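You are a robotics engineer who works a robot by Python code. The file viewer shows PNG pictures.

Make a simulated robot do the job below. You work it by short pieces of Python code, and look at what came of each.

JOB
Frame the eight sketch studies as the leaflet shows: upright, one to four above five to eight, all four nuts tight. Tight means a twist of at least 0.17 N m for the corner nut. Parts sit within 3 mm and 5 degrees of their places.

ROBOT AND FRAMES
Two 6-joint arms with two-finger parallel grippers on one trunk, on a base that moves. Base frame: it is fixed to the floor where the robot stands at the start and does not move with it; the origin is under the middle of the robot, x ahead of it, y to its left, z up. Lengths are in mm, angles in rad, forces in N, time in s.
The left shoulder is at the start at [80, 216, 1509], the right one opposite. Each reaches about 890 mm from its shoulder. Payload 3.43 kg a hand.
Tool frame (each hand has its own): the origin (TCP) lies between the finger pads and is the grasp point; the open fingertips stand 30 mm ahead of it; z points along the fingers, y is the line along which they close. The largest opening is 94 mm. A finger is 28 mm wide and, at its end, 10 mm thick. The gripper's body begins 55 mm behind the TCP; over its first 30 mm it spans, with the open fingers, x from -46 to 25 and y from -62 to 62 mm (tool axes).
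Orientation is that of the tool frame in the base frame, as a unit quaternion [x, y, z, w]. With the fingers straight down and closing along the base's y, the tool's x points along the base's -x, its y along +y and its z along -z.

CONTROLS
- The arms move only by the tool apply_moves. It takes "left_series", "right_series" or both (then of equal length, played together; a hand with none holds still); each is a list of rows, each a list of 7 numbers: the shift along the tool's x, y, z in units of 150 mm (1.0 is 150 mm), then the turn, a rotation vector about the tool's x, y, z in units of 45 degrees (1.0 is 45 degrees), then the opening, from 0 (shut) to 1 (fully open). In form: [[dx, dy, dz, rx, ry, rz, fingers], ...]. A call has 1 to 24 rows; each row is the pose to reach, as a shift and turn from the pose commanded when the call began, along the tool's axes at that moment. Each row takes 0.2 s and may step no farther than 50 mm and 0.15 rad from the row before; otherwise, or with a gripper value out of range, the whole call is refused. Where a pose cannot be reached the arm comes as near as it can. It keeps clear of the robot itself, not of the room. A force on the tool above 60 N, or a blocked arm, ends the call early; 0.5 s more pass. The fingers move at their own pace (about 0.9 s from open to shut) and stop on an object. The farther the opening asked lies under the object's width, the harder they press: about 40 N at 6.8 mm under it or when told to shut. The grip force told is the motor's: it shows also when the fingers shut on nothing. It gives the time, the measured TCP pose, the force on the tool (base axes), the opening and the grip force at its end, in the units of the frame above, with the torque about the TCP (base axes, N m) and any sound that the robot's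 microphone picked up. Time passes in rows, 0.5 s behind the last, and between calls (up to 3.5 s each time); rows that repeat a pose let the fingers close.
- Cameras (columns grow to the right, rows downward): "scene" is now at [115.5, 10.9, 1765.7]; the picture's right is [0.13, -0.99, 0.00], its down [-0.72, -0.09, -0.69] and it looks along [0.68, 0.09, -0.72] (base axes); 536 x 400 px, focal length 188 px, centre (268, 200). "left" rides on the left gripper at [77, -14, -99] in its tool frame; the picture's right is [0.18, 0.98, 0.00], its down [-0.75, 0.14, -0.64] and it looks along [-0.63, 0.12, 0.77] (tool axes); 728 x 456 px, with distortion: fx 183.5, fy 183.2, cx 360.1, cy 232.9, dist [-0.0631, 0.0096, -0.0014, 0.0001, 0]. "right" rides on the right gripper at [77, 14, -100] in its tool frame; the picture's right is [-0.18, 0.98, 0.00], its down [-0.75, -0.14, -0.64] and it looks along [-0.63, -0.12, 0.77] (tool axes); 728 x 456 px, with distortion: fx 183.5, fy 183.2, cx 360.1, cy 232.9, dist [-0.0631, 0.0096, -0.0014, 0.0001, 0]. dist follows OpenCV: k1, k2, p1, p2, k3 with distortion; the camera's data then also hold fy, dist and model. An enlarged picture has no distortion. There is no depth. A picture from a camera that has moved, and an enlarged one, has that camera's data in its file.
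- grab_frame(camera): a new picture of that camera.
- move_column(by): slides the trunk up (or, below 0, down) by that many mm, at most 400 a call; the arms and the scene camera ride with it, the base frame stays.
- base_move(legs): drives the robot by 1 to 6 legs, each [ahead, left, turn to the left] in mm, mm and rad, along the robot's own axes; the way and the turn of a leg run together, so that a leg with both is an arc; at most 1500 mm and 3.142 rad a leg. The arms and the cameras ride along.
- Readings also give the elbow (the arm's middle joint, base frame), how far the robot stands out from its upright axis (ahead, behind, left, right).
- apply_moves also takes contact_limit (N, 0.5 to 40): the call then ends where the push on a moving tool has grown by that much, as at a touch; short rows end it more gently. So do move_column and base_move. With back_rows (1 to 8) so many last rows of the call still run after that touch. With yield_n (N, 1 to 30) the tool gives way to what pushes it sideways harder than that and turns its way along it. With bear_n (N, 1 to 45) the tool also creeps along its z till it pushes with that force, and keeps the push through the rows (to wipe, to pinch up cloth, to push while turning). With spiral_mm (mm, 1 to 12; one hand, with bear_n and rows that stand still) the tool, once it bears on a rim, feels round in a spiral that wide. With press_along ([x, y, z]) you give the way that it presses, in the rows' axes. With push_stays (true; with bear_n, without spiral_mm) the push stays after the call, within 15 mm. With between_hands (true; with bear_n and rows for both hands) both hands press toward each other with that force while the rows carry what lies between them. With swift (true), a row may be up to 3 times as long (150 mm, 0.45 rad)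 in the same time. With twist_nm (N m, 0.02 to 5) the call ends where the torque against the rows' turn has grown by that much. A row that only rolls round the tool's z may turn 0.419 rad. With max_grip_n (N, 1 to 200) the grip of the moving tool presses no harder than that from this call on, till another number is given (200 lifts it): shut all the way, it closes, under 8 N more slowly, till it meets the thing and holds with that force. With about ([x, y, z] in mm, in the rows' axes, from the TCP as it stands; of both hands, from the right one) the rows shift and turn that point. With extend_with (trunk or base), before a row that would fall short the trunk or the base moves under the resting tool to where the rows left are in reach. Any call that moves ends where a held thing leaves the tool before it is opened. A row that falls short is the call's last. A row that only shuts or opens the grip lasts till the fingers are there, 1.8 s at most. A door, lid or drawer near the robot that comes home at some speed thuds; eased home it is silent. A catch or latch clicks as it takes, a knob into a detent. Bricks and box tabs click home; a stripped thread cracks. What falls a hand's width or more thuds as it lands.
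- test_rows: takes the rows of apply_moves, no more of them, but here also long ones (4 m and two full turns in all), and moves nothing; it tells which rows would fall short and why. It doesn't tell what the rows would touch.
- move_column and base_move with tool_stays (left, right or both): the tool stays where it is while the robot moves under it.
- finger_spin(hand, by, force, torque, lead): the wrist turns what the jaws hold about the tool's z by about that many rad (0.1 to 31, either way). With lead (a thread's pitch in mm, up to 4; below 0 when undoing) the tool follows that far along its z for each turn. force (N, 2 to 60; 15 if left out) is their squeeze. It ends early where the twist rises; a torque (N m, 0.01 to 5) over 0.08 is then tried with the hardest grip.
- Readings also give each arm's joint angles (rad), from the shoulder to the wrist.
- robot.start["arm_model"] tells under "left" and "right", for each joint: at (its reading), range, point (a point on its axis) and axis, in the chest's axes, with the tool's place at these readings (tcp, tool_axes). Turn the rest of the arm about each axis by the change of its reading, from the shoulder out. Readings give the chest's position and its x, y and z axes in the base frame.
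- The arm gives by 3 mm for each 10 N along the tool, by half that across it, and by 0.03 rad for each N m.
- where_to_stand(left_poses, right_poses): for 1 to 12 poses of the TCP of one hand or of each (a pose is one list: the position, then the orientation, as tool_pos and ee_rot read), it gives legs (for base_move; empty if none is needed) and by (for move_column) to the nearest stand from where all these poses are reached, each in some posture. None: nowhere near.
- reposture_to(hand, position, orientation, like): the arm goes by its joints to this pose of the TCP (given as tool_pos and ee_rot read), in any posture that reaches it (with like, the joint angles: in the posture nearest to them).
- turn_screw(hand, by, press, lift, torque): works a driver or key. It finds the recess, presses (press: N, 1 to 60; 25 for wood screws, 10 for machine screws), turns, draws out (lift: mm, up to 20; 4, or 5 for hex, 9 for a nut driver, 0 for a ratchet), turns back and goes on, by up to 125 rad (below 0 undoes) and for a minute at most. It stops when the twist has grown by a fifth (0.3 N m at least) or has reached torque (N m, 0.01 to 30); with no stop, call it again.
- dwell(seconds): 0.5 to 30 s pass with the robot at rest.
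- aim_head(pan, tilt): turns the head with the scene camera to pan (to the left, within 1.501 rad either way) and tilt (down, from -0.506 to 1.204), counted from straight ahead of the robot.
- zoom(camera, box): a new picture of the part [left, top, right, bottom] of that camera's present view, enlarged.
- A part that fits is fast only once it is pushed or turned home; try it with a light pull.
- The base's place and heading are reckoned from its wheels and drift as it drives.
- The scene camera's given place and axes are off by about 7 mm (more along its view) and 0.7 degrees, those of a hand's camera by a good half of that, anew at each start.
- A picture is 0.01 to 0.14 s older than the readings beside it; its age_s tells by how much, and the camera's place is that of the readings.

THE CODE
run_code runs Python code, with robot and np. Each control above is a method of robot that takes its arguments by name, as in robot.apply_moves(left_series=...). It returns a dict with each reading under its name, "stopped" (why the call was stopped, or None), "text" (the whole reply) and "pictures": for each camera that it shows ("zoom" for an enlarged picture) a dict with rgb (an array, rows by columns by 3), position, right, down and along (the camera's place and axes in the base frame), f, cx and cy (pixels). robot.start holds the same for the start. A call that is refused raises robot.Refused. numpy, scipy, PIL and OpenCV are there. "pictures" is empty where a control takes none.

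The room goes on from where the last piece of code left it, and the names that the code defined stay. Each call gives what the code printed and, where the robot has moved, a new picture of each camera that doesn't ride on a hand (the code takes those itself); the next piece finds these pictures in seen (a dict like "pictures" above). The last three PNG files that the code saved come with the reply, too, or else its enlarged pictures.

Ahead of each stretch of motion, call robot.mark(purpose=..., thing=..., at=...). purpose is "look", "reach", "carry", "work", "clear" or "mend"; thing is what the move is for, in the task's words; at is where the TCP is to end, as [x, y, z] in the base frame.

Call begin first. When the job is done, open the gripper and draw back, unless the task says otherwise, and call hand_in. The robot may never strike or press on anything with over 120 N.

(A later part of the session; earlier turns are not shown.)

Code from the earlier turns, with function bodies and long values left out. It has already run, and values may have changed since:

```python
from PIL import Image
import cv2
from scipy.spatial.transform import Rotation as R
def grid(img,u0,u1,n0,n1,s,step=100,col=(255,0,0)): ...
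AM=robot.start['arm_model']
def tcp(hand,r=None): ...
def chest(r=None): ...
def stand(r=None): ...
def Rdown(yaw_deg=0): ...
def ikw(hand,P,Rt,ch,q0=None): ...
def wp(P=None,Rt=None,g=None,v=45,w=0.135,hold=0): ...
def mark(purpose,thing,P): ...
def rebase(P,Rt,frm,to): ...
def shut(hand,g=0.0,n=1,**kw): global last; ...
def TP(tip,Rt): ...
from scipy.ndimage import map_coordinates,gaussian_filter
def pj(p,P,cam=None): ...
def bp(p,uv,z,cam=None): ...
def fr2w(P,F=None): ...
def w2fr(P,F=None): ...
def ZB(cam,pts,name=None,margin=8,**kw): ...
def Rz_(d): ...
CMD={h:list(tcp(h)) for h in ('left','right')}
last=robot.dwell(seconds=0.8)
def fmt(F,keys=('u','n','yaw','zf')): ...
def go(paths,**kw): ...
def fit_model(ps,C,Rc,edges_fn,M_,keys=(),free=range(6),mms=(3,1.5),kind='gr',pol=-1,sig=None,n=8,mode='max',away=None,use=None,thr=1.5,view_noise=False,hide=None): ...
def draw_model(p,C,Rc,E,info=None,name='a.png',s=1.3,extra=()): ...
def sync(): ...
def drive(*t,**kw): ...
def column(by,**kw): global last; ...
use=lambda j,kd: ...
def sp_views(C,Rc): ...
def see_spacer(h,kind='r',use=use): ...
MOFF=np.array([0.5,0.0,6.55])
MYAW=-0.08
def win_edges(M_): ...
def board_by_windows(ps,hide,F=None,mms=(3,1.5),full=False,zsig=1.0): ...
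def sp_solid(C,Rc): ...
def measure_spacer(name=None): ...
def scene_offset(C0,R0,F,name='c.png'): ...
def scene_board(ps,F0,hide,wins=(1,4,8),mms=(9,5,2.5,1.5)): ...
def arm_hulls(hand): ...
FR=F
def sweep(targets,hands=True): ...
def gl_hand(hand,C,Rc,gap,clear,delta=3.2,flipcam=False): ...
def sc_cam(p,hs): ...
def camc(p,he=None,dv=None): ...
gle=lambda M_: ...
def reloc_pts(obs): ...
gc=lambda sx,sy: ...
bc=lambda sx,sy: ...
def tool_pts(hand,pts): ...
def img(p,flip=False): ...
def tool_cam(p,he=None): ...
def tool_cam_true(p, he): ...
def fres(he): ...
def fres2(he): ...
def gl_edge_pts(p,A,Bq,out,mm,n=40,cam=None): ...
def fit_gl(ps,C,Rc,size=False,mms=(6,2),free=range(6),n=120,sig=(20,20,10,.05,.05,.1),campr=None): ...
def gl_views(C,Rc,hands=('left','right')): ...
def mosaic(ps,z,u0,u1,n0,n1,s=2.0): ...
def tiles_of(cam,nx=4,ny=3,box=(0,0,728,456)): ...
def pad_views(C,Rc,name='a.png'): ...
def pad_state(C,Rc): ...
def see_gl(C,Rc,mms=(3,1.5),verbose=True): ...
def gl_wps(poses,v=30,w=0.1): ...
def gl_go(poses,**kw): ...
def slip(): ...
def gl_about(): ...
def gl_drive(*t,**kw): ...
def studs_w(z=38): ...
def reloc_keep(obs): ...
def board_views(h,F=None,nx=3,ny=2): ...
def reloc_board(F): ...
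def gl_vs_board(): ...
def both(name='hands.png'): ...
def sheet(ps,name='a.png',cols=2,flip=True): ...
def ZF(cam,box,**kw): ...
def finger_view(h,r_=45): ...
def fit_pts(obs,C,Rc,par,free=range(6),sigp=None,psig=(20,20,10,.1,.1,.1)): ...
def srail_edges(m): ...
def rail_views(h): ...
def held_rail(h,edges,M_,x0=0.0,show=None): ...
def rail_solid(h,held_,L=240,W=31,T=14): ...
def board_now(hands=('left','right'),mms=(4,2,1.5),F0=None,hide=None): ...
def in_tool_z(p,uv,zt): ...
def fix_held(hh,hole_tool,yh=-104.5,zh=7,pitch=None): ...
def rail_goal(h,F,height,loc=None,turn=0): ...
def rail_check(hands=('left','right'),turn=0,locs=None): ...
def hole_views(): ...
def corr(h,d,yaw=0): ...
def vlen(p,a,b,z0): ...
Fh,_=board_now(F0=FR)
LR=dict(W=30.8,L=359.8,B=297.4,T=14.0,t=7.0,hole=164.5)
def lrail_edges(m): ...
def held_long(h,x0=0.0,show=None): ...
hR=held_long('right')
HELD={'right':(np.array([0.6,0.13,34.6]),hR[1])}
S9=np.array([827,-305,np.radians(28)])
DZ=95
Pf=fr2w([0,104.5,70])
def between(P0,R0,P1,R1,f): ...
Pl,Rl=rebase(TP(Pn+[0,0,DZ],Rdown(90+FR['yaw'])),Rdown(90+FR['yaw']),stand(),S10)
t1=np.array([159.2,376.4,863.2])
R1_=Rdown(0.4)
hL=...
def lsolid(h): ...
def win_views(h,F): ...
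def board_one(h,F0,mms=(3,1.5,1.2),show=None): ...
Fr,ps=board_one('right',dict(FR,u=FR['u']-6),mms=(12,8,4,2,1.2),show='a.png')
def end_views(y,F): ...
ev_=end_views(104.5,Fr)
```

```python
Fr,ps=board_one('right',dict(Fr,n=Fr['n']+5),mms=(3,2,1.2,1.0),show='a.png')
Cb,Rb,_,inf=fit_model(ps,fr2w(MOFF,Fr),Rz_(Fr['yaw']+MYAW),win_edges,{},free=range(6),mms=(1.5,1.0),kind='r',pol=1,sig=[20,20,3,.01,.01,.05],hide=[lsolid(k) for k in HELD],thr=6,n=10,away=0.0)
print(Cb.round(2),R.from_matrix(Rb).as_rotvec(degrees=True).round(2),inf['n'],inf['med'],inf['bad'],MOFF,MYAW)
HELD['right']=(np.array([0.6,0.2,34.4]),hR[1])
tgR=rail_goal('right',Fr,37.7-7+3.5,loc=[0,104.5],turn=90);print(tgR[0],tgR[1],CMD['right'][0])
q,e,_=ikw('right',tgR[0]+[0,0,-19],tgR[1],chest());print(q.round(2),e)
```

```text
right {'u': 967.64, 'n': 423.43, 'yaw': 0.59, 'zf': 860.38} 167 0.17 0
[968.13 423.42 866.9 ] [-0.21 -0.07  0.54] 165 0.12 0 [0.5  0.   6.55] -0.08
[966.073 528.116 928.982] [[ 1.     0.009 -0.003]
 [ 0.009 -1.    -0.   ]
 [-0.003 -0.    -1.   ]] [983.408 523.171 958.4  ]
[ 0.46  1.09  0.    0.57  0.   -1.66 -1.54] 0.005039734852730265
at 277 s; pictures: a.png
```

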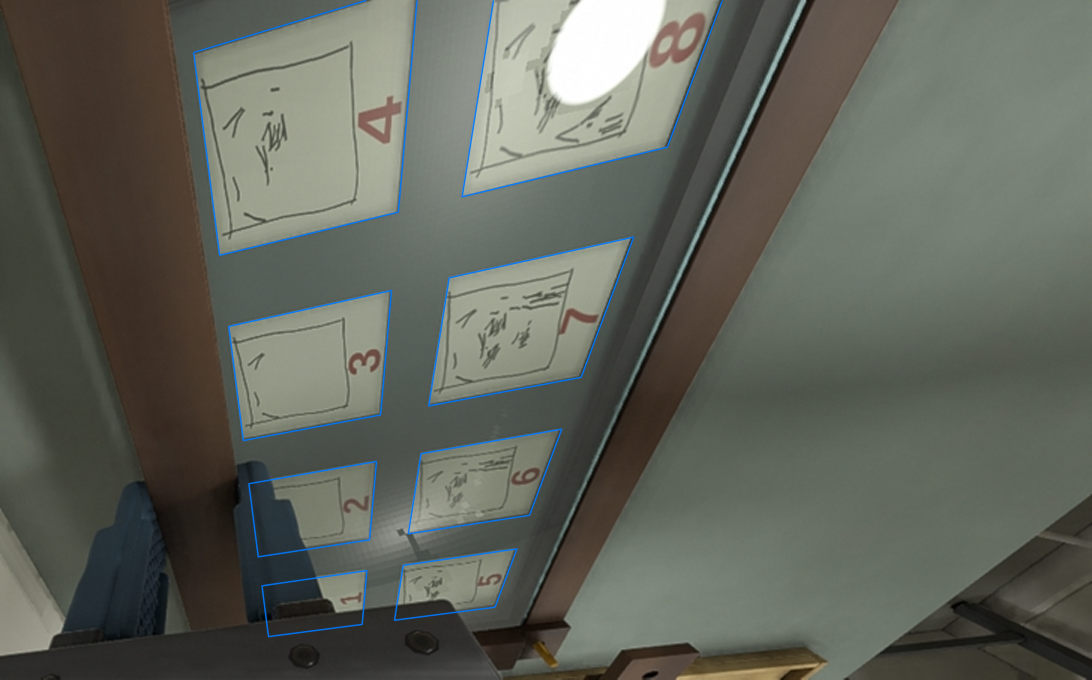

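```python
Fh['right']=Fr
mark('carry','far long rail',tgR[0]);go({'right':[wp(tgR[0]+[0,0,11],tgR[1],v=14),wp(*tgR,v=7)]},settle=2)
def long_check(h,y):
    F,ps=board_one(h,Fh[h],mms=(2.5,1.2,1.0));Fh[h]=F
    P=np.mean([p['tool'][0] for p in ps],0);Rt=ps[0]['tool'][1];t,Rr=HELD[h];C=P+Rt@t;Rc=Rt@Rr
    hs=sorted([w2fr(C+Rc@[0,yy,7],F) for yy in (-164.5,164.5)],key=lambda x:x[0]);d=[hs[0]-[-164.5,y,37.7],hs[1]-[164.5,y,37.7]]
    print(h,'left end',d[0].round(2),'right end',d[1].round(2));return d
d=long_check('right',104.5)
def end_zoom(sx,y,F,name='b.png',zt=55):
    p=ZB('scene',[fr2w([sx*x,y+dy,z],F) for x in (145,183) for dy in (-16,16) for z in (20,zt)],margin=0)
    Image.fromarray(np.asarray(p['rgb']).astype(np.uint8)).resize((1072,800),Image.BICUBIC).save(name);return p
pe=end_zoom(-1,104.5,Fh['right']);print(pe['f'])
```

```text
right P [965.1 529.  931.1] z [ 0.001 -0.002 -1.   ] x [1.    0.01  0.001] F [-0.3  0.  -1. ] T [0.01 0.01 0.01] gap 30.0 grip 40.2
  t 278.5 stand [ 837.092 -301.779    0.501] chest z 1256.6 ['stops so far: 1'] 
  resid right [-0.9  0.8  2.1] [-0.002 -0.004  0.001] 8 rows
right {'u': 967.87, 'n': 424.55, 'yaw': 0.57, 'zf': 860.75} 186 0.1 3
right left end [-0.99 -0.86  4.69] right end [-0.99 -0.65  5.46]
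3014.2
at 279 s; pictures: scene, b.png
```

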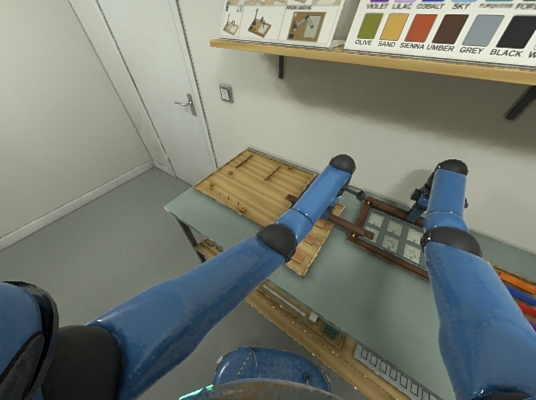

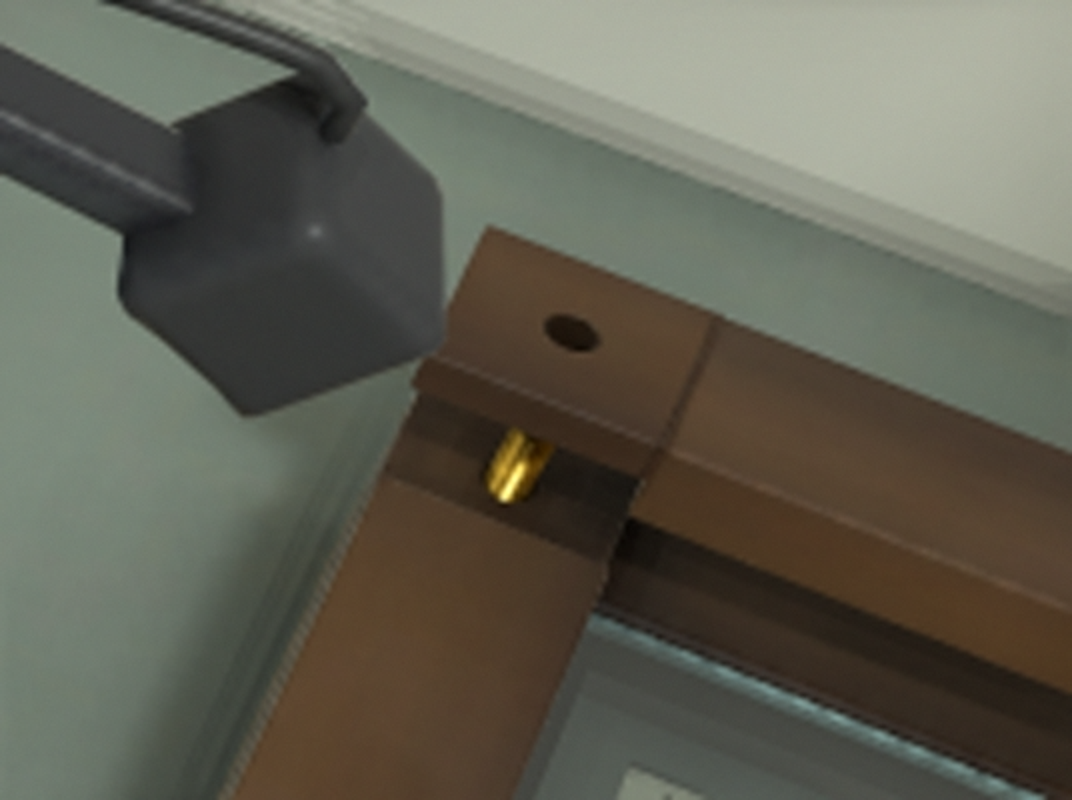

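```python
def front_rect(p,sx,y,F,s=16,zr=(15,62),w=20):
    xs=sx*164.5+np.arange(-w*s,w*s)/s;zs=zr[1]-np.arange(int((zr[1]-zr[0])*s))/s;X,Zz=np.meshgrid(xs,zs)
    m=pj(p,fr2w(np.stack([X,np.full_like(X,y),Zz],-1),F));return cv2.remap(np.asarray(p['rgb']).astype(np.uint8),m[...,0].astype(np.float32),m[...,1].astype(np.float32),cv2.INTER_CUBIC)
def end_measure(sx,y,F,N=4,name='b.png'):
    ims=[]
    for i in range(N):
        p=ZB('scene',[fr2w([sx*x,y+dy,z],F) for x in (140,190) for dy in (-20,20) for z in (12,62)],margin=1);ims.append(front_rect(p,sx,y,F).astype(float))
    a=np.mean(ims,0);o=w2fr(camc(p)[0],F);print('camera in board axes',o.round())
    Image.fromarray(a.astype(np.uint8)).save(name);return a
a=end_measure(-1,104.5,Fh['right'])
g_=gaussian_filter(a.mean(-1),2)
yel=gaussian_filter(a[...,0]+a[...,1]-2*a[...,2],1.5)
for r_ in range(380,700,20):
    v=yel[r_];k=np.argmax(v[200:440])+200;print(r_,k,round(v[k]),end=' | ')
```

```text
camera in board axes [-207. -630.  656.]
380 325 43 | 400 435 43 | 420 364 44 | 440 302 58 | 460 313 137 | 480 316 176 | 500 317 190 | 520 317 207 | 540 348 248 | 560 346 264 | 580 320 248 | 600 344 231 | 620 340 219 | 640 355 221 | 660 346 105 | 680 246 41 |
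at 279 s; pictures: b.png
```

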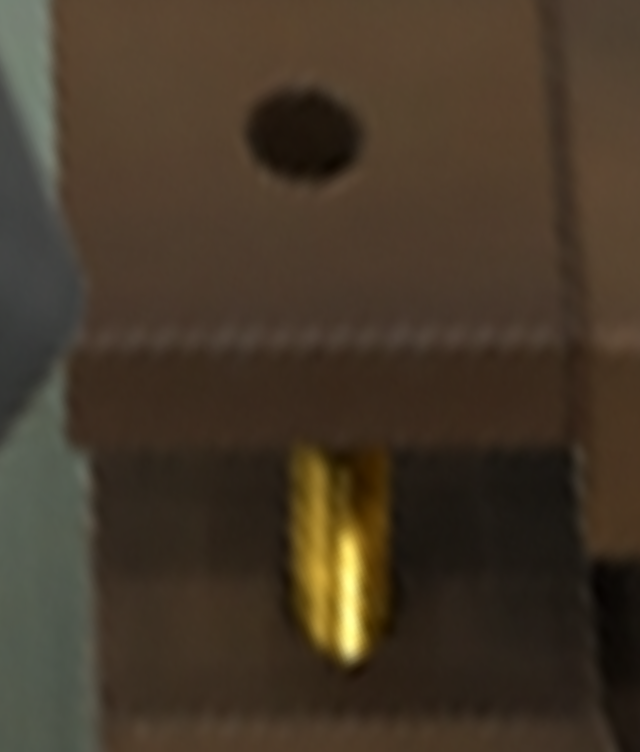

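```python
def strip_view(y,F,x0=-190,x1=110,zr=(-10,66),s=5,step=50):
    out=[]
    for xa in np.arange(x0,x1,step):
        p=ZB('scene',[fr2w([x,y,z],F) for x in (xa,xa+step) for z in zr],margin=2)
        xs=xa+np.arange(step*s)/s;zs=zr[1]-np.arange(int((zr[1]-zr[0])*s))/s;X,Zz=np.meshgrid(xs,zs)
        m=pj(p,fr2w(np.stack([X,np.full_like(X,y),Zz],-1),F));out.append(cv2.remap(np.asarray(p['rgb']).astype(np.uint8),m[...,0].astype(np.float32),m[...,1].astype(np.float32),cv2.INTER_CUBIC))
    return np.hstack(out)
im=strip_view(89.1,Fh['right']);im=np.clip(im.astype(float)*1.5,0,255).astype(np.uint8)
Image.fromarray(grid(im,-190,110,-10,66,5,step=10)).resize((1500,760)).save('a.png')
```

```text
at 279 s; pictures: a.png
```

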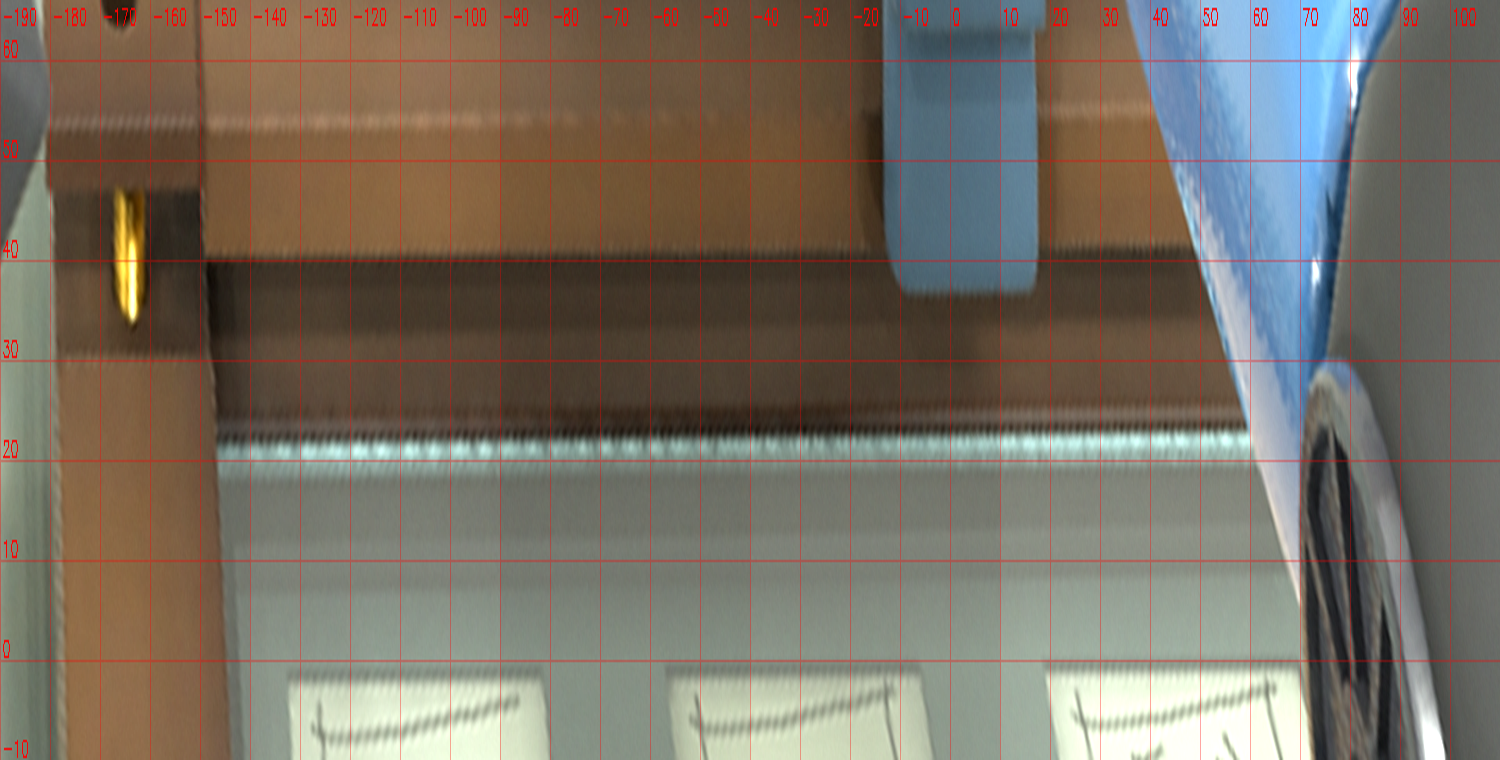

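```python
LR.update(W=30.0,L=359.0,B=297.0)
HELD['right']=(np.array([-0.4,0.55,31.3]),HELD['right'][1]);HELD['left']=(np.array([0.0,-0.48,32.6]),HELD['left'][1])
c_=corr('right',(2.1,1.0),-0.03)
go({'right':[wp(c_[0]+[0,0,-5.5],c_[1],v=3)]},blend=1.0,settle=1)
d=long_check('right',104.5);a=end_measure(-1,104.5,Fh['right'])
```

```text
right P [967.5 528.7 924.4] z [ 0.002  0.001 -1.   ] x [1.    0.01  0.002] F [-0.5  0.5 -0.2] T [ 0.02 -0.03  0.03] gap 30.0 grip 39.4
  t 279.8 stand [ 837.092 -301.779    0.501] chest z 1256.6 ['stops so far: 1'] 
  resid right [-0.3 -0.7  0.2] [ 0.001 -0.004  0.001] 4 rows
right {'u': 967.85, 'n': 423.88, 'yaw': 0.58, 'zf': 861.06} 183 0.08 0
right left end [-0.05 -1.    1.41] right end [-0.05 -0.53  2.61]
camera in board axes [-207. -629.  656.]
at 280 s; pictures: scene, b.png
```

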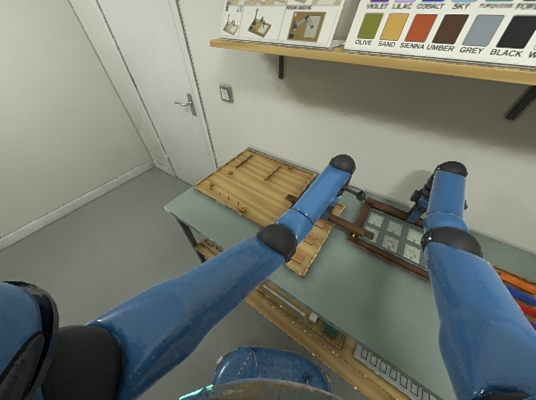

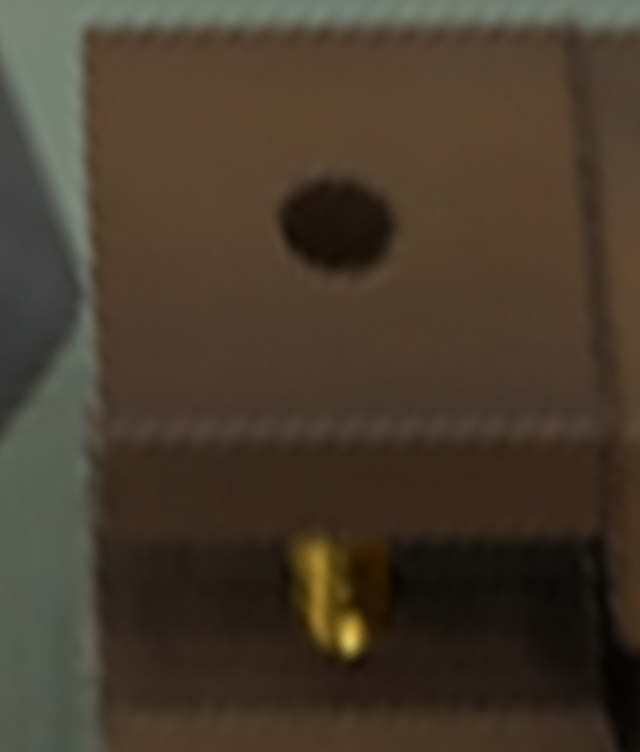

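```python
c_=corr('right',(0.2,0.6),-0.07)
go({'right':[wp(c_[0],c_[1],v=0.6),wp(c_[0]+[0,0,-7],None,v=1.3),wp(c_[0]+[0,0,-14],None,v=3),wp(c_[0]+[0,0,-18.3],None,v=1.6)]},blend=1.0,contact_limit=5)
d=long_check('right',104.5);a=end_measure(-1,104.5,Fh['right'])
```

```text
right P [967.3 528.4 908.1] z [ 0.001 -0.002 -1.   ] x [1.    0.01  0.001] F [1.  0.1 1.6] T [-0.01  0.03  0.03] gap 30.0 grip 40.3
  t 282.6 stand [ 837.092 -301.779    0.501] chest z 1256.7 ['stops so far: 1'] 
  resid right [-0.7 -1.4  2.1] [-0.002 -0.001  0.002] 13 rows
right {'u': 967.96, 'n': 422.78, 'yaw': 0.59, 'zf': 860.99} 224 0.19 3
right left end [  0.2   -0.49 -14.83] right end [  0.2   -0.06 -14.2 ]
camera in board axes [-207. -628.  656.]
at 283 s; pictures: scene, b.png
```

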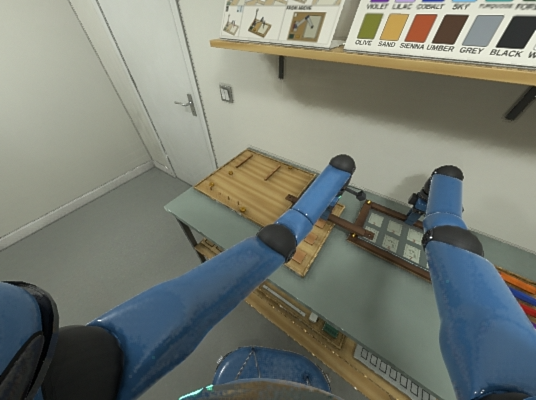

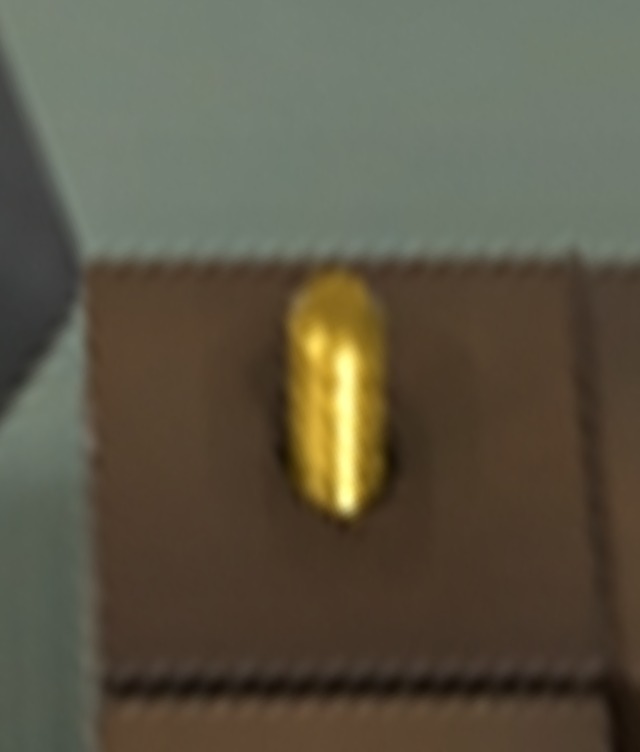

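```python
mark('clear','far long rail',CMD['right'][0]+[0,0,52])
go({'right':[wp(CMD['right'][0]+[0,0,52],None,44/94,v=25)]},pre={'right':44/94})
del HELD['right']
Fr,ps=board_one('right',Fh['right']);reloc_board(Fr)
st=stand();Pn=fr2w([0,-104.5,68]);dl=Pn[:2]-tcp('left')[0][:2];print(dl)
mark('carry','near long rail',TP(Pn,Rdown(90)));drive((st[0]+dl[0]-5,st[1]-4,np.degrees(st[2])))
both()
```

```text
right P [965.5 528.4 959.6] z [ 0.001 -0.002 -1.   ] x [1.    0.01  0.001] F [-0.  -0.4  0.6] T [ 0.03  0.01 -0.01] gap 43.8 grip 0.1
  t 284.5 stand [ 837.092 -301.779    0.501] chest z 1256.6 ['stops so far: 1'] 
  resid right [-2.2 -0.9  0.9] [-0.001 -0.001  0.001] 5 rows
right {'u': 967.21, 'n': 423.03, 'yaw': 0.61, 'zf': 861.87} 189 0.17 0
stand [ 837.7 -305.5] 27.75
[287.814   4.557]
left P [974.5 301.7 959.5] z [ 0.002  0.001 -1.   ] x [ 1.    -0.012  0.002] F [ 0.3 -0.4 -1.1] T [ 0.02 -0.03  0.  ] gap 29.7 grip 40.2
right P [1263.3  517.7  959.9] z [ 0.001 -0.002 -1.   ] x [ 1.    -0.004  0.001] F [-0.6 -0.7 -0.3] T [-0.   -0.04  0.01] gap 43.8 grip 0.0
  t 287.1 stand [1125.177 -311.614    0.486] chest z 1258.0 ['stops so far: 1']
at 287 s; pictures: scene, hands.png
```

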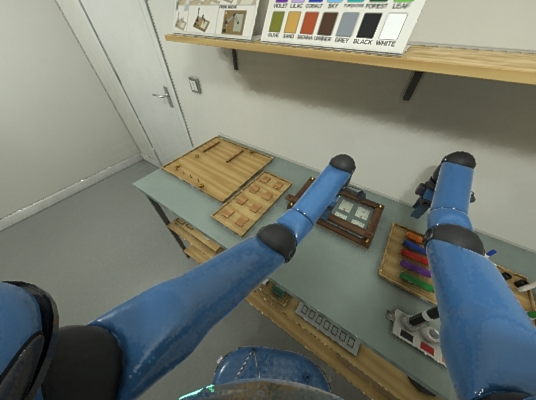

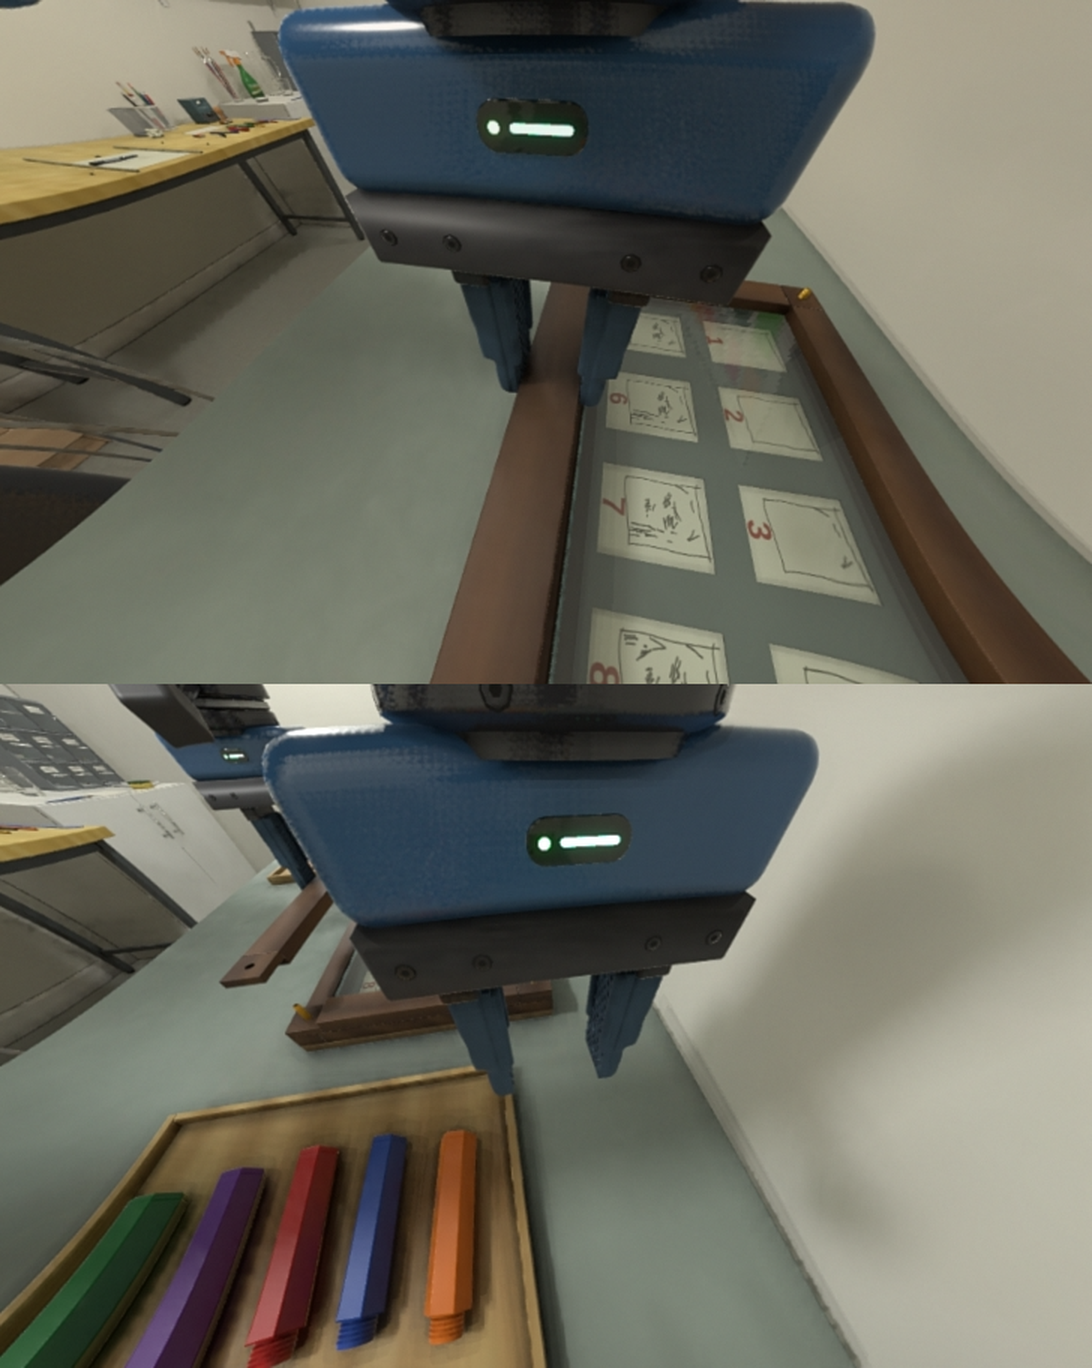

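```python
def board_search(h,F0,show=None,offs=(-6,0,6)):
    ps=win_views(h,F0);best=None
    for du in offs:
        for dn in offs:
            try: F,inf=board_by_windows(ps,[lsolid(k) for k in HELD],F=dict(F0,u=F0['u']+du,n=F0['n']+dn),mms=(4,1.2),zsig=1)
            except Exception as e: continue
            sc=inf['n']-2*inf['bad']
            if best is None or sc>best[0]: best=(sc,F)
    return board_one(h,best[1],mms=(2,1.0),show=show)[0]
Fl=board_search('left',FR,show='a.png');Fh['left']=Fl
tgL=rail_goal('left',Fl,37.7-7+3.0,loc=[0,-104.5],turn=90);print(tgL[0],CMD['left'][0])
q,e,_=ikw('left',tgL[0]+[0,0,-19],tgL[1],chest());print(q.round(2),e)
```

```text
left {'u': 985.04, 'n': 416.65, 'yaw': -0.35, 'zf': 861.23} 231 0.12 0
[984.572 311.672 927.529] [974.482 301.693 959.5  ]
[-0.62  1.11  0.    0.52 -0.01 -1.64  1.7 ] 0.017152349420976033
at 287 s; pictures: a.png
```

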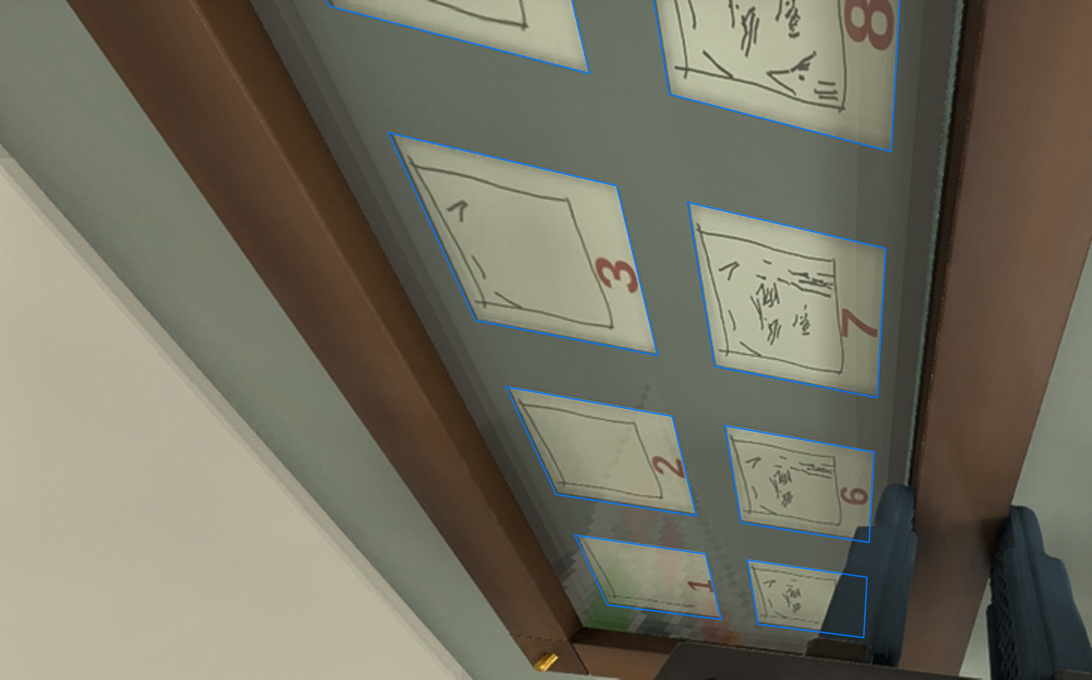

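```python
mark('carry','near long rail',tgL[0]);go({'left':[wp(tgL[0]+[0,0,11],tgL[1],v=14),wp(*tgL,v=7)]},settle=2)
d=long_check('left',-104.5);a=end_measure(1,-104.5,Fh['left'])
pr_=ZB('right',[fr2w([x,y,z],Fh['left']) for x in (148,181) for y in (-121,-88) for z in (18,52)],'c.png',margin=1,flip=True,s=1.5)
```

```text
left P [986.4 311.3 928.6] z [-0.004  0.005 -1.   ] x [ 1.    -0.002 -0.004] F [-0.9 -0.3  1.2] T [-0.01  0.04  0.01] gap 29.7 grip 40.0
  t 288.6 stand [1125.4   -311.594    0.486] chest z 1257.4 ['stops so far: 1'] 
  resid left [ 1.9 -0.4  1.1] [ 0.005 -0.002  0.   ] 7 rows
left {'u': 985.61, 'n': 417.22, 'yaw': -0.26, 'zf': 861.09} 215 0.14 0
left left end [ 1.5  -0.39  3.18] right end [ 1.5  -0.83  3.82]
camera in board axes [  74. -633.  656.]
at 289 s; pictures: scene, b.png, c.png
```

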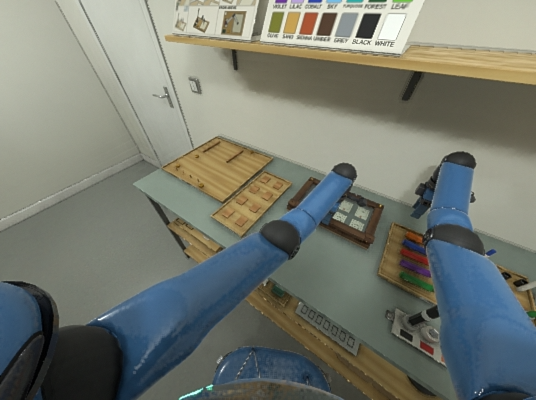

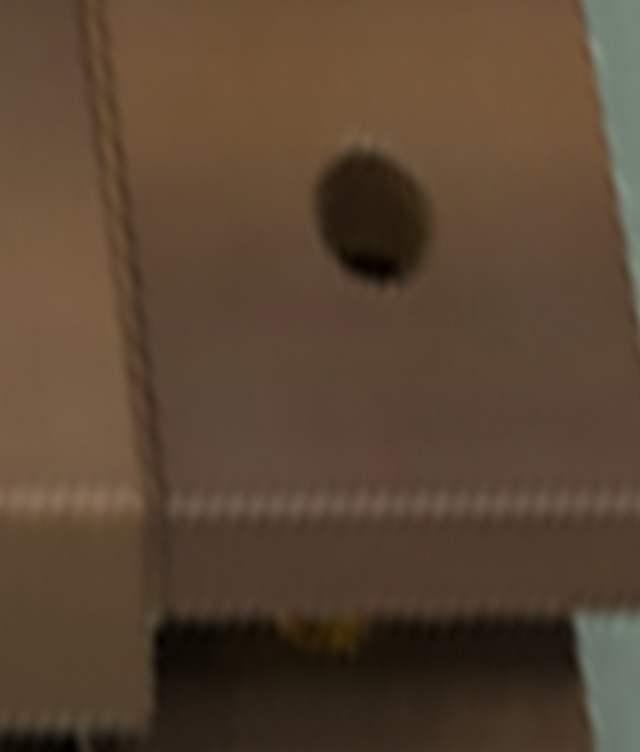

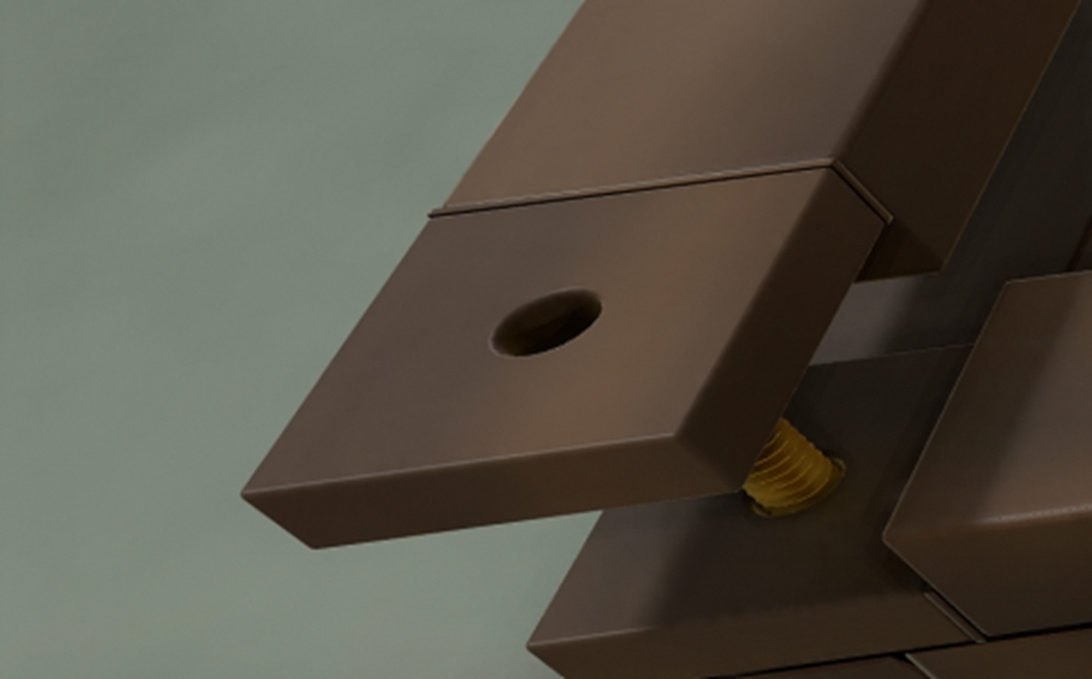

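```python
def unflip(p,uv,s): Hh,Ww=p['rgb'].shape[:2];return (Ww-1-((uv[0]+.5)/s-.5),Hh-1-((uv[1]+.5)/s-.5))
F=Fh['left'];B_=bp(pr_,unflip(pr_,(796,481),1.5),F['zf']+22.4);print(w2fr(B_,F).round(1))
for z in (47,48,49,50): print(z,(Rz_(-F['yaw'])@(bp(pr_,unflip(pr_,(546,322),1.5),F['zf']+z)-B_)).round(2))
print(w2fr(camc(pr_)[0],F).round())
pe=ZB('scene',[fr2w([x,-104.5+dy,z],F) for x in (140,190) for dy in (-20,20) for z in (12,62)],margin=1)
Image.fromarray(np.clip(front_rect(pe,1,-104.5,F,s=12,zr=(-15,62),w=26).astype(float)*1.6,0,255).astype(np.uint8)).save('b.png')
```

```text
[ 162.7 -104.1   22.4]
47 [ 4.27 -0.53 24.6 ]
48 [ 5.48  0.68 25.6 ]
49 [ 6.68  1.89 26.6 ]
50 [ 7.89  3.1  27.6 ]
[357.  86. 204.]
at 289 s; pictures: b.png
```

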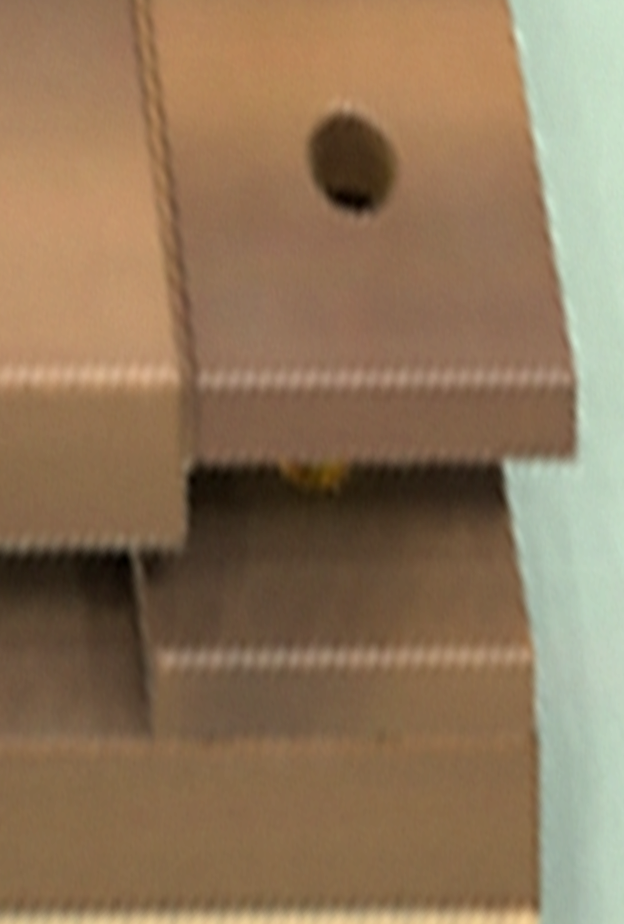

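```python
HELD['left']=(HELD['left'][0]+[1.9,0,0],HELD['left'][1])
c_=corr('left',(-3.3,0.8),0.08)
go({'left':[wp(c_[0]+[0,0,-1.0],c_[1],v=2)]},blend=1.0,settle=1)
d=long_check('left',-104.5);F=Fh['left']
pe=ZB('scene',[fr2w([x,-104.5+dy,z],F) for x in (140,190) for dy in (-20,20) for z in (12,62)],margin=1)
Image.fromarray(np.clip(front_rect(pe,1,-104.5,F,s=12,zr=(-15,62),w=26).astype(float)*1.6,0,255).astype(np.uint8)).save('b.png')
pr_=ZB('right',[fr2w([x,y,z],F) for x in (148,181) for y in (-121,-88) for z in (18,52)],'c.png',margin=1,flip=True,s=1.5)
```

```text
left P [983.1 311.6 925.2] z [-0.002  0.001 -1.   ] x [ 1.    -0.002 -0.002] F [-0.1  0.3 -0.9] T [-0.01 -0.03  0.01] gap 29.7 grip 40.0
  t 289.6 stand [1125.4   -311.594    0.486] chest z 1256.5 ['stops so far: 1'] 
  resid left [ 1.2 -0.8 -1.7] [-0.    -0.002 -0.001] 4 rows
left {'u': 985.22, 'n': 416.16, 'yaw': -0.27, 'zf': 860.46} 220 0.12 0
left left end [0.38 1.07 0.71] right end [0.38 0.57 1.57]
at 290 s; pictures: scene, b.png, c.png
```

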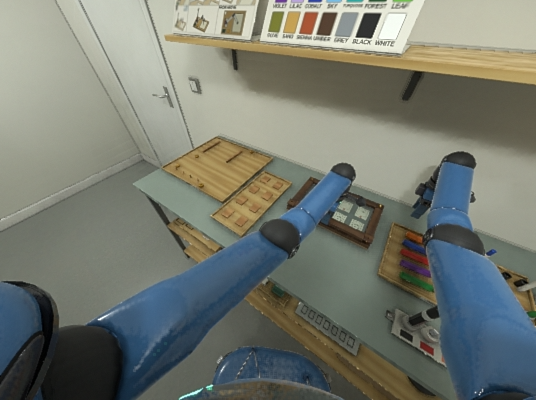

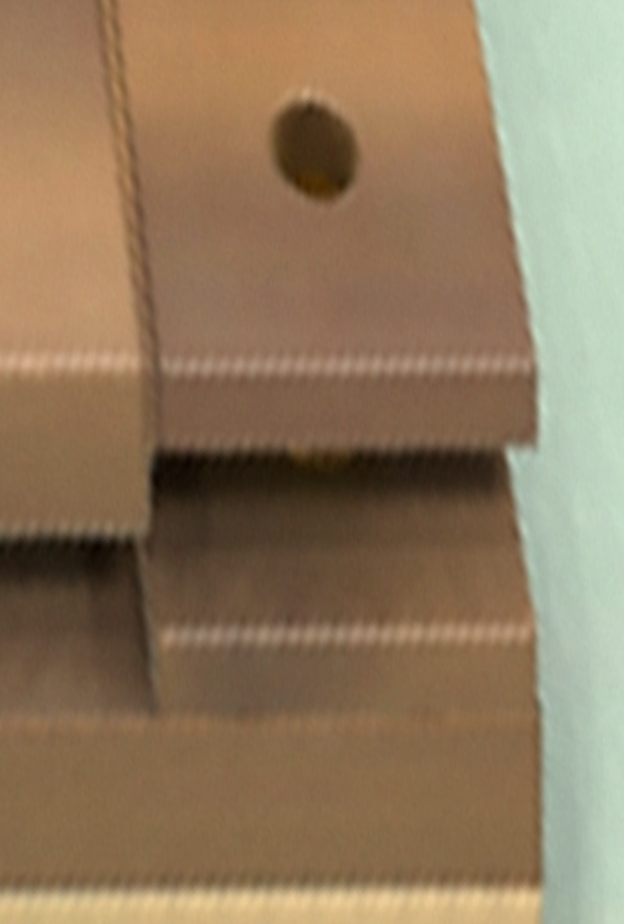

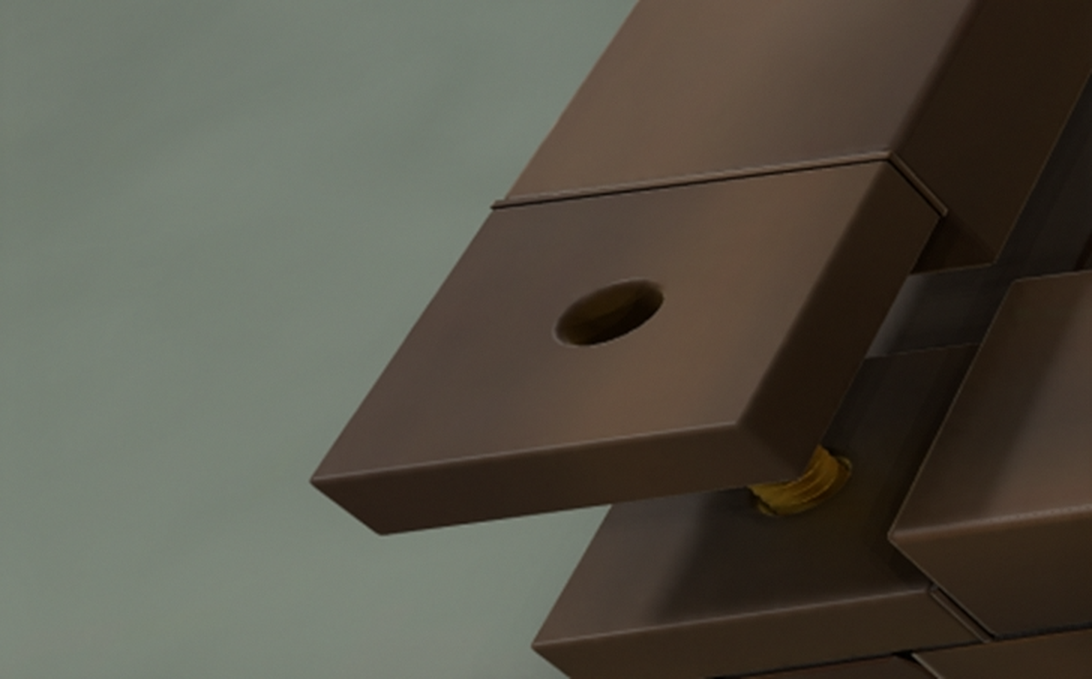

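```python
B_=bp(pr_,unflip(pr_,(801,481),1.5),F['zf']+22.4)
o_=[(Rz_(-F['yaw'])@(bp(pr_,unflip(pr_,(609,312),1.5),F['zf']+z)-B_)) for z in (44.5,45,46)];print(np.round(o_,2))
umn=o_[1][0]-o_[1][1];n_right=-0.15-umn;print('n at right end by the right camera',n_right)
nr=(0.57+np.clip(n_right,-0.8,1.2))/2;nl=nr+0.5
c_=corr('left',(0.0,-(nr+nl)/2),np.degrees((nl-nr)/329)*0.8);print(nr,nl)
go({'left':[wp(c_[0],c_[1],v=0.6),wp(c_[0]+[0,0,-6],None,v=1.3),wp(c_[0]+[0,0,-13],None,v=3),wp(c_[0]+[0,0,-18.3],None,v=1.6)]},blend=1.0,contact_limit=5)
d=long_check('left',-104.5)
pr_=ZB('right',[fr2w([x,y,z],F) for x in (148,181) for y in (-121,-88) for z in (18,52)],'c.png',margin=1,flip=True,s=1.5)
```

```text
[[ 0.89  0.64 22.1 ]
 [ 1.49  1.24 22.6 ]
 [ 2.7   2.43 23.6 ]]
n at right end by the right camera -0.4038058608480751
0.08309706957596241 0.5830970695759624
left P [982.7 311.9 911.6] z [-0.003  0.003 -1.   ] x [ 1.    -0.002 -0.003] F [-0.1 -0.3 -0.4] T [ 0.05  0.04 -0.01] gap 29.7 grip 39.8
  t 292.6 stand [1125.4   -311.594    0.486] chest z 1256.5 ['stops so far: 1', "stopped in row 12 (left hand): the force on the tool changed by as much as was asked; the commanded pose now lies on the row's line, as far along as the tool got"] 
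  resid left [0.3 0.2 0. ] [ 0.002 -0.001 -0.002] 12 rows
left {'u': 985.21, 'n': 417.04, 'yaw': -0.32, 'zf': 860.83} 218 0.11 0
left left end [  0.06   0.7  -13.58] right end [  0.06   0.26 -12.96]
at 293 s; pictures: scene, c.png
```

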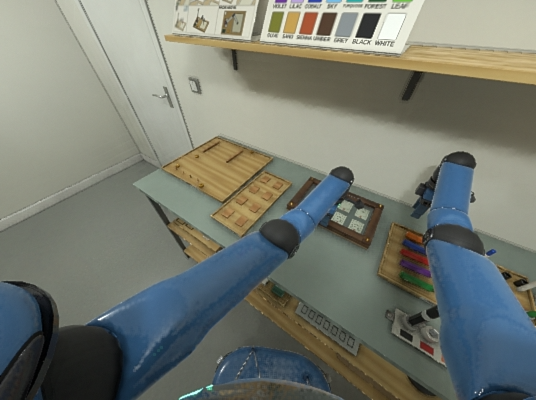

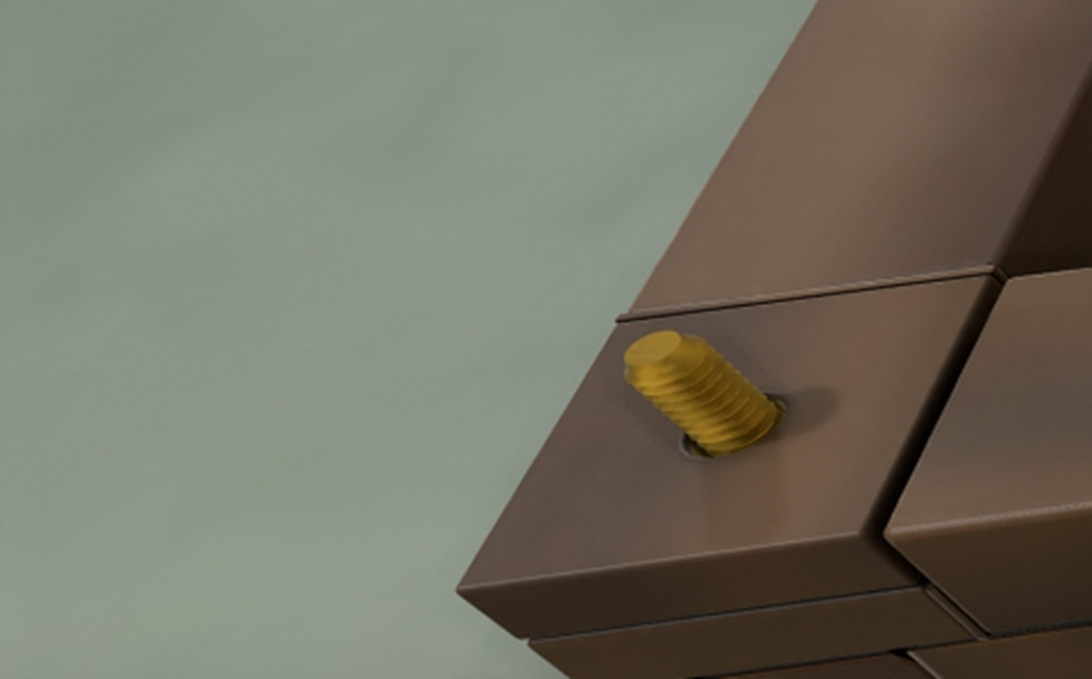

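```python
HELD={};reloc_board(Fh['left'])
st=stand().copy();S11=np.array([205,-440,np.radians(-21)])
hov={'left':[115,348,922],'right':[346,192,922]}
paths={}
for h in hov:
    P,Rt=rebase(TP(hov[h],Rdown(0)),Rdown(0),st,S11);sh_=chest()[0]+chest()[1]@np.array(AM[h]['point'][1])
    up=np.r_[CMD[h][0][:2],955];a0=up-sh_;a1=P-sh_;mid=(a0+a1)[:2]/2;mid=sh_[:2]+mid/np.linalg.norm(mid)*640
    paths[h]=[wp(up,CMD[h][1],44/94,v=25),wp(np.r_[mid,954],between(up,CMD[h][1],P,Rt,0.5)[1],v=45),wp(P,Rt,42/94,v=45)];print(h,P.round(1))
go(paths,dry=True,pre={'left':44/94})
mark('clear','near long rail',paths['left'][-1]['P']);go(paths,pre={'left':44/94})
chk=[ZB('scene',[fr2w([sx*x,sy*y,z]) for x in (135,190) for y in (75,130) for z in (5,45)],margin=1) for sy in (1,-1) for sx in (-1,1)];sheet(chk)
sweep([(S11[0],S11[1],-21)])
```

```text
stand [1119.7 -311.6] 27.86
left [467.1 139.1 952. ]
right [736.5 210.4 952. ]
left 19 rows; ik err 0.0 end q [ 0.24  1.03  0.    0.84  0.   -1.87  0.13] min q6 -1.94 min q4 0.56 q7 0.13 1.7 elbow low [ 748.  -61. 1078.]
right 19 rows; ik err 0.0 end q [-0.51  1.03  0.    0.84 -0.   -1.86  0.14] min q6 -1.96 min q4 0.66 q7 -1.54 0.14 elbow low [1070.   96. 1073.]
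every row is in reach
left P [466.4 137.8 951.5] z [ 0.006 -0.002 -1.   ] x [ 0.754 -0.656  0.006] F [-0.4  0.   0.9] T [ 0.02 -0.01  0.02] gap 42.7 grip 0.1
right P [738.1 209.2 952. ] z [-0.002 -0.006 -1.   ] x [ 0.754 -0.656  0.002] F [ 0.5  0.1 -0.2] T [ 0.02  0.01 -0.01] gap 42.2 grip 0.1
  t 297.5 stand [1119.789 -311.554    0.486] chest z 1257.1 ['stops so far: 1'] 
  resid left [-0.6 -1.3 -0.5] [-0.002 -0.006  0.002] 19 rows
  resid right [ 1.5 -1.2 -0. ] [-0.006  0.002  0.002] 19 rows
leg [-75.79 949.33  -0.85]
   [1016. -370.] 22 bench 74 wall 699 umin 639 nmin -769 {'left': [415.0, 147.0, 952.0], 'right': [691.0, 189.0, 952.0]}
   [ 907. -417.] 16 bench 132 wall 757 umin 538 nmin -802 {'left': [364.0, 161.0, 952.0], 'right': [643.0, 174.0, 952.0]}
   [ 793. -452.] 10 bench 182 wall 807 umin 429 nmin -842 {'left': [315.0, 181.0, 952.0], 'right': [594.0, 163.0, 952.0]}
   [ 676. -475.] 3 bench 223 wall 848 umin 319 nmin -869 {'left': [268.0, 205.0, 952.0], 'right': [544.0, 158.0, 952.0]}
   [ 558. -485.] -3 bench 236 wall 861 umin 199 nmin -880 {'left': [224.0, 234.0, 952.0], 'right': [493.0, 159.0, 952.0]}
   [ 439. -483.] -9 bench 215 wall 840 umin 68 nmin -873 {'left': [184.0, 268.0, 952.0], 'right': [443.0, 164.0, 952.0]}
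   [ 321. -468.] -15 bench 185 wall 810 umin -58 nmin -851 {'left': [147.0, 306.0, 952.0], 'right': [394.0, 175.0, 952.0]}
   [ 205. -440.] -21 bench 145 wall 770 umin -177 nmin -838 {'left': [114.0, 348.0, 952.0], 'right': [346.0, 191.0, 952.0]}
at 298 s; pictures: scene, a.png
```

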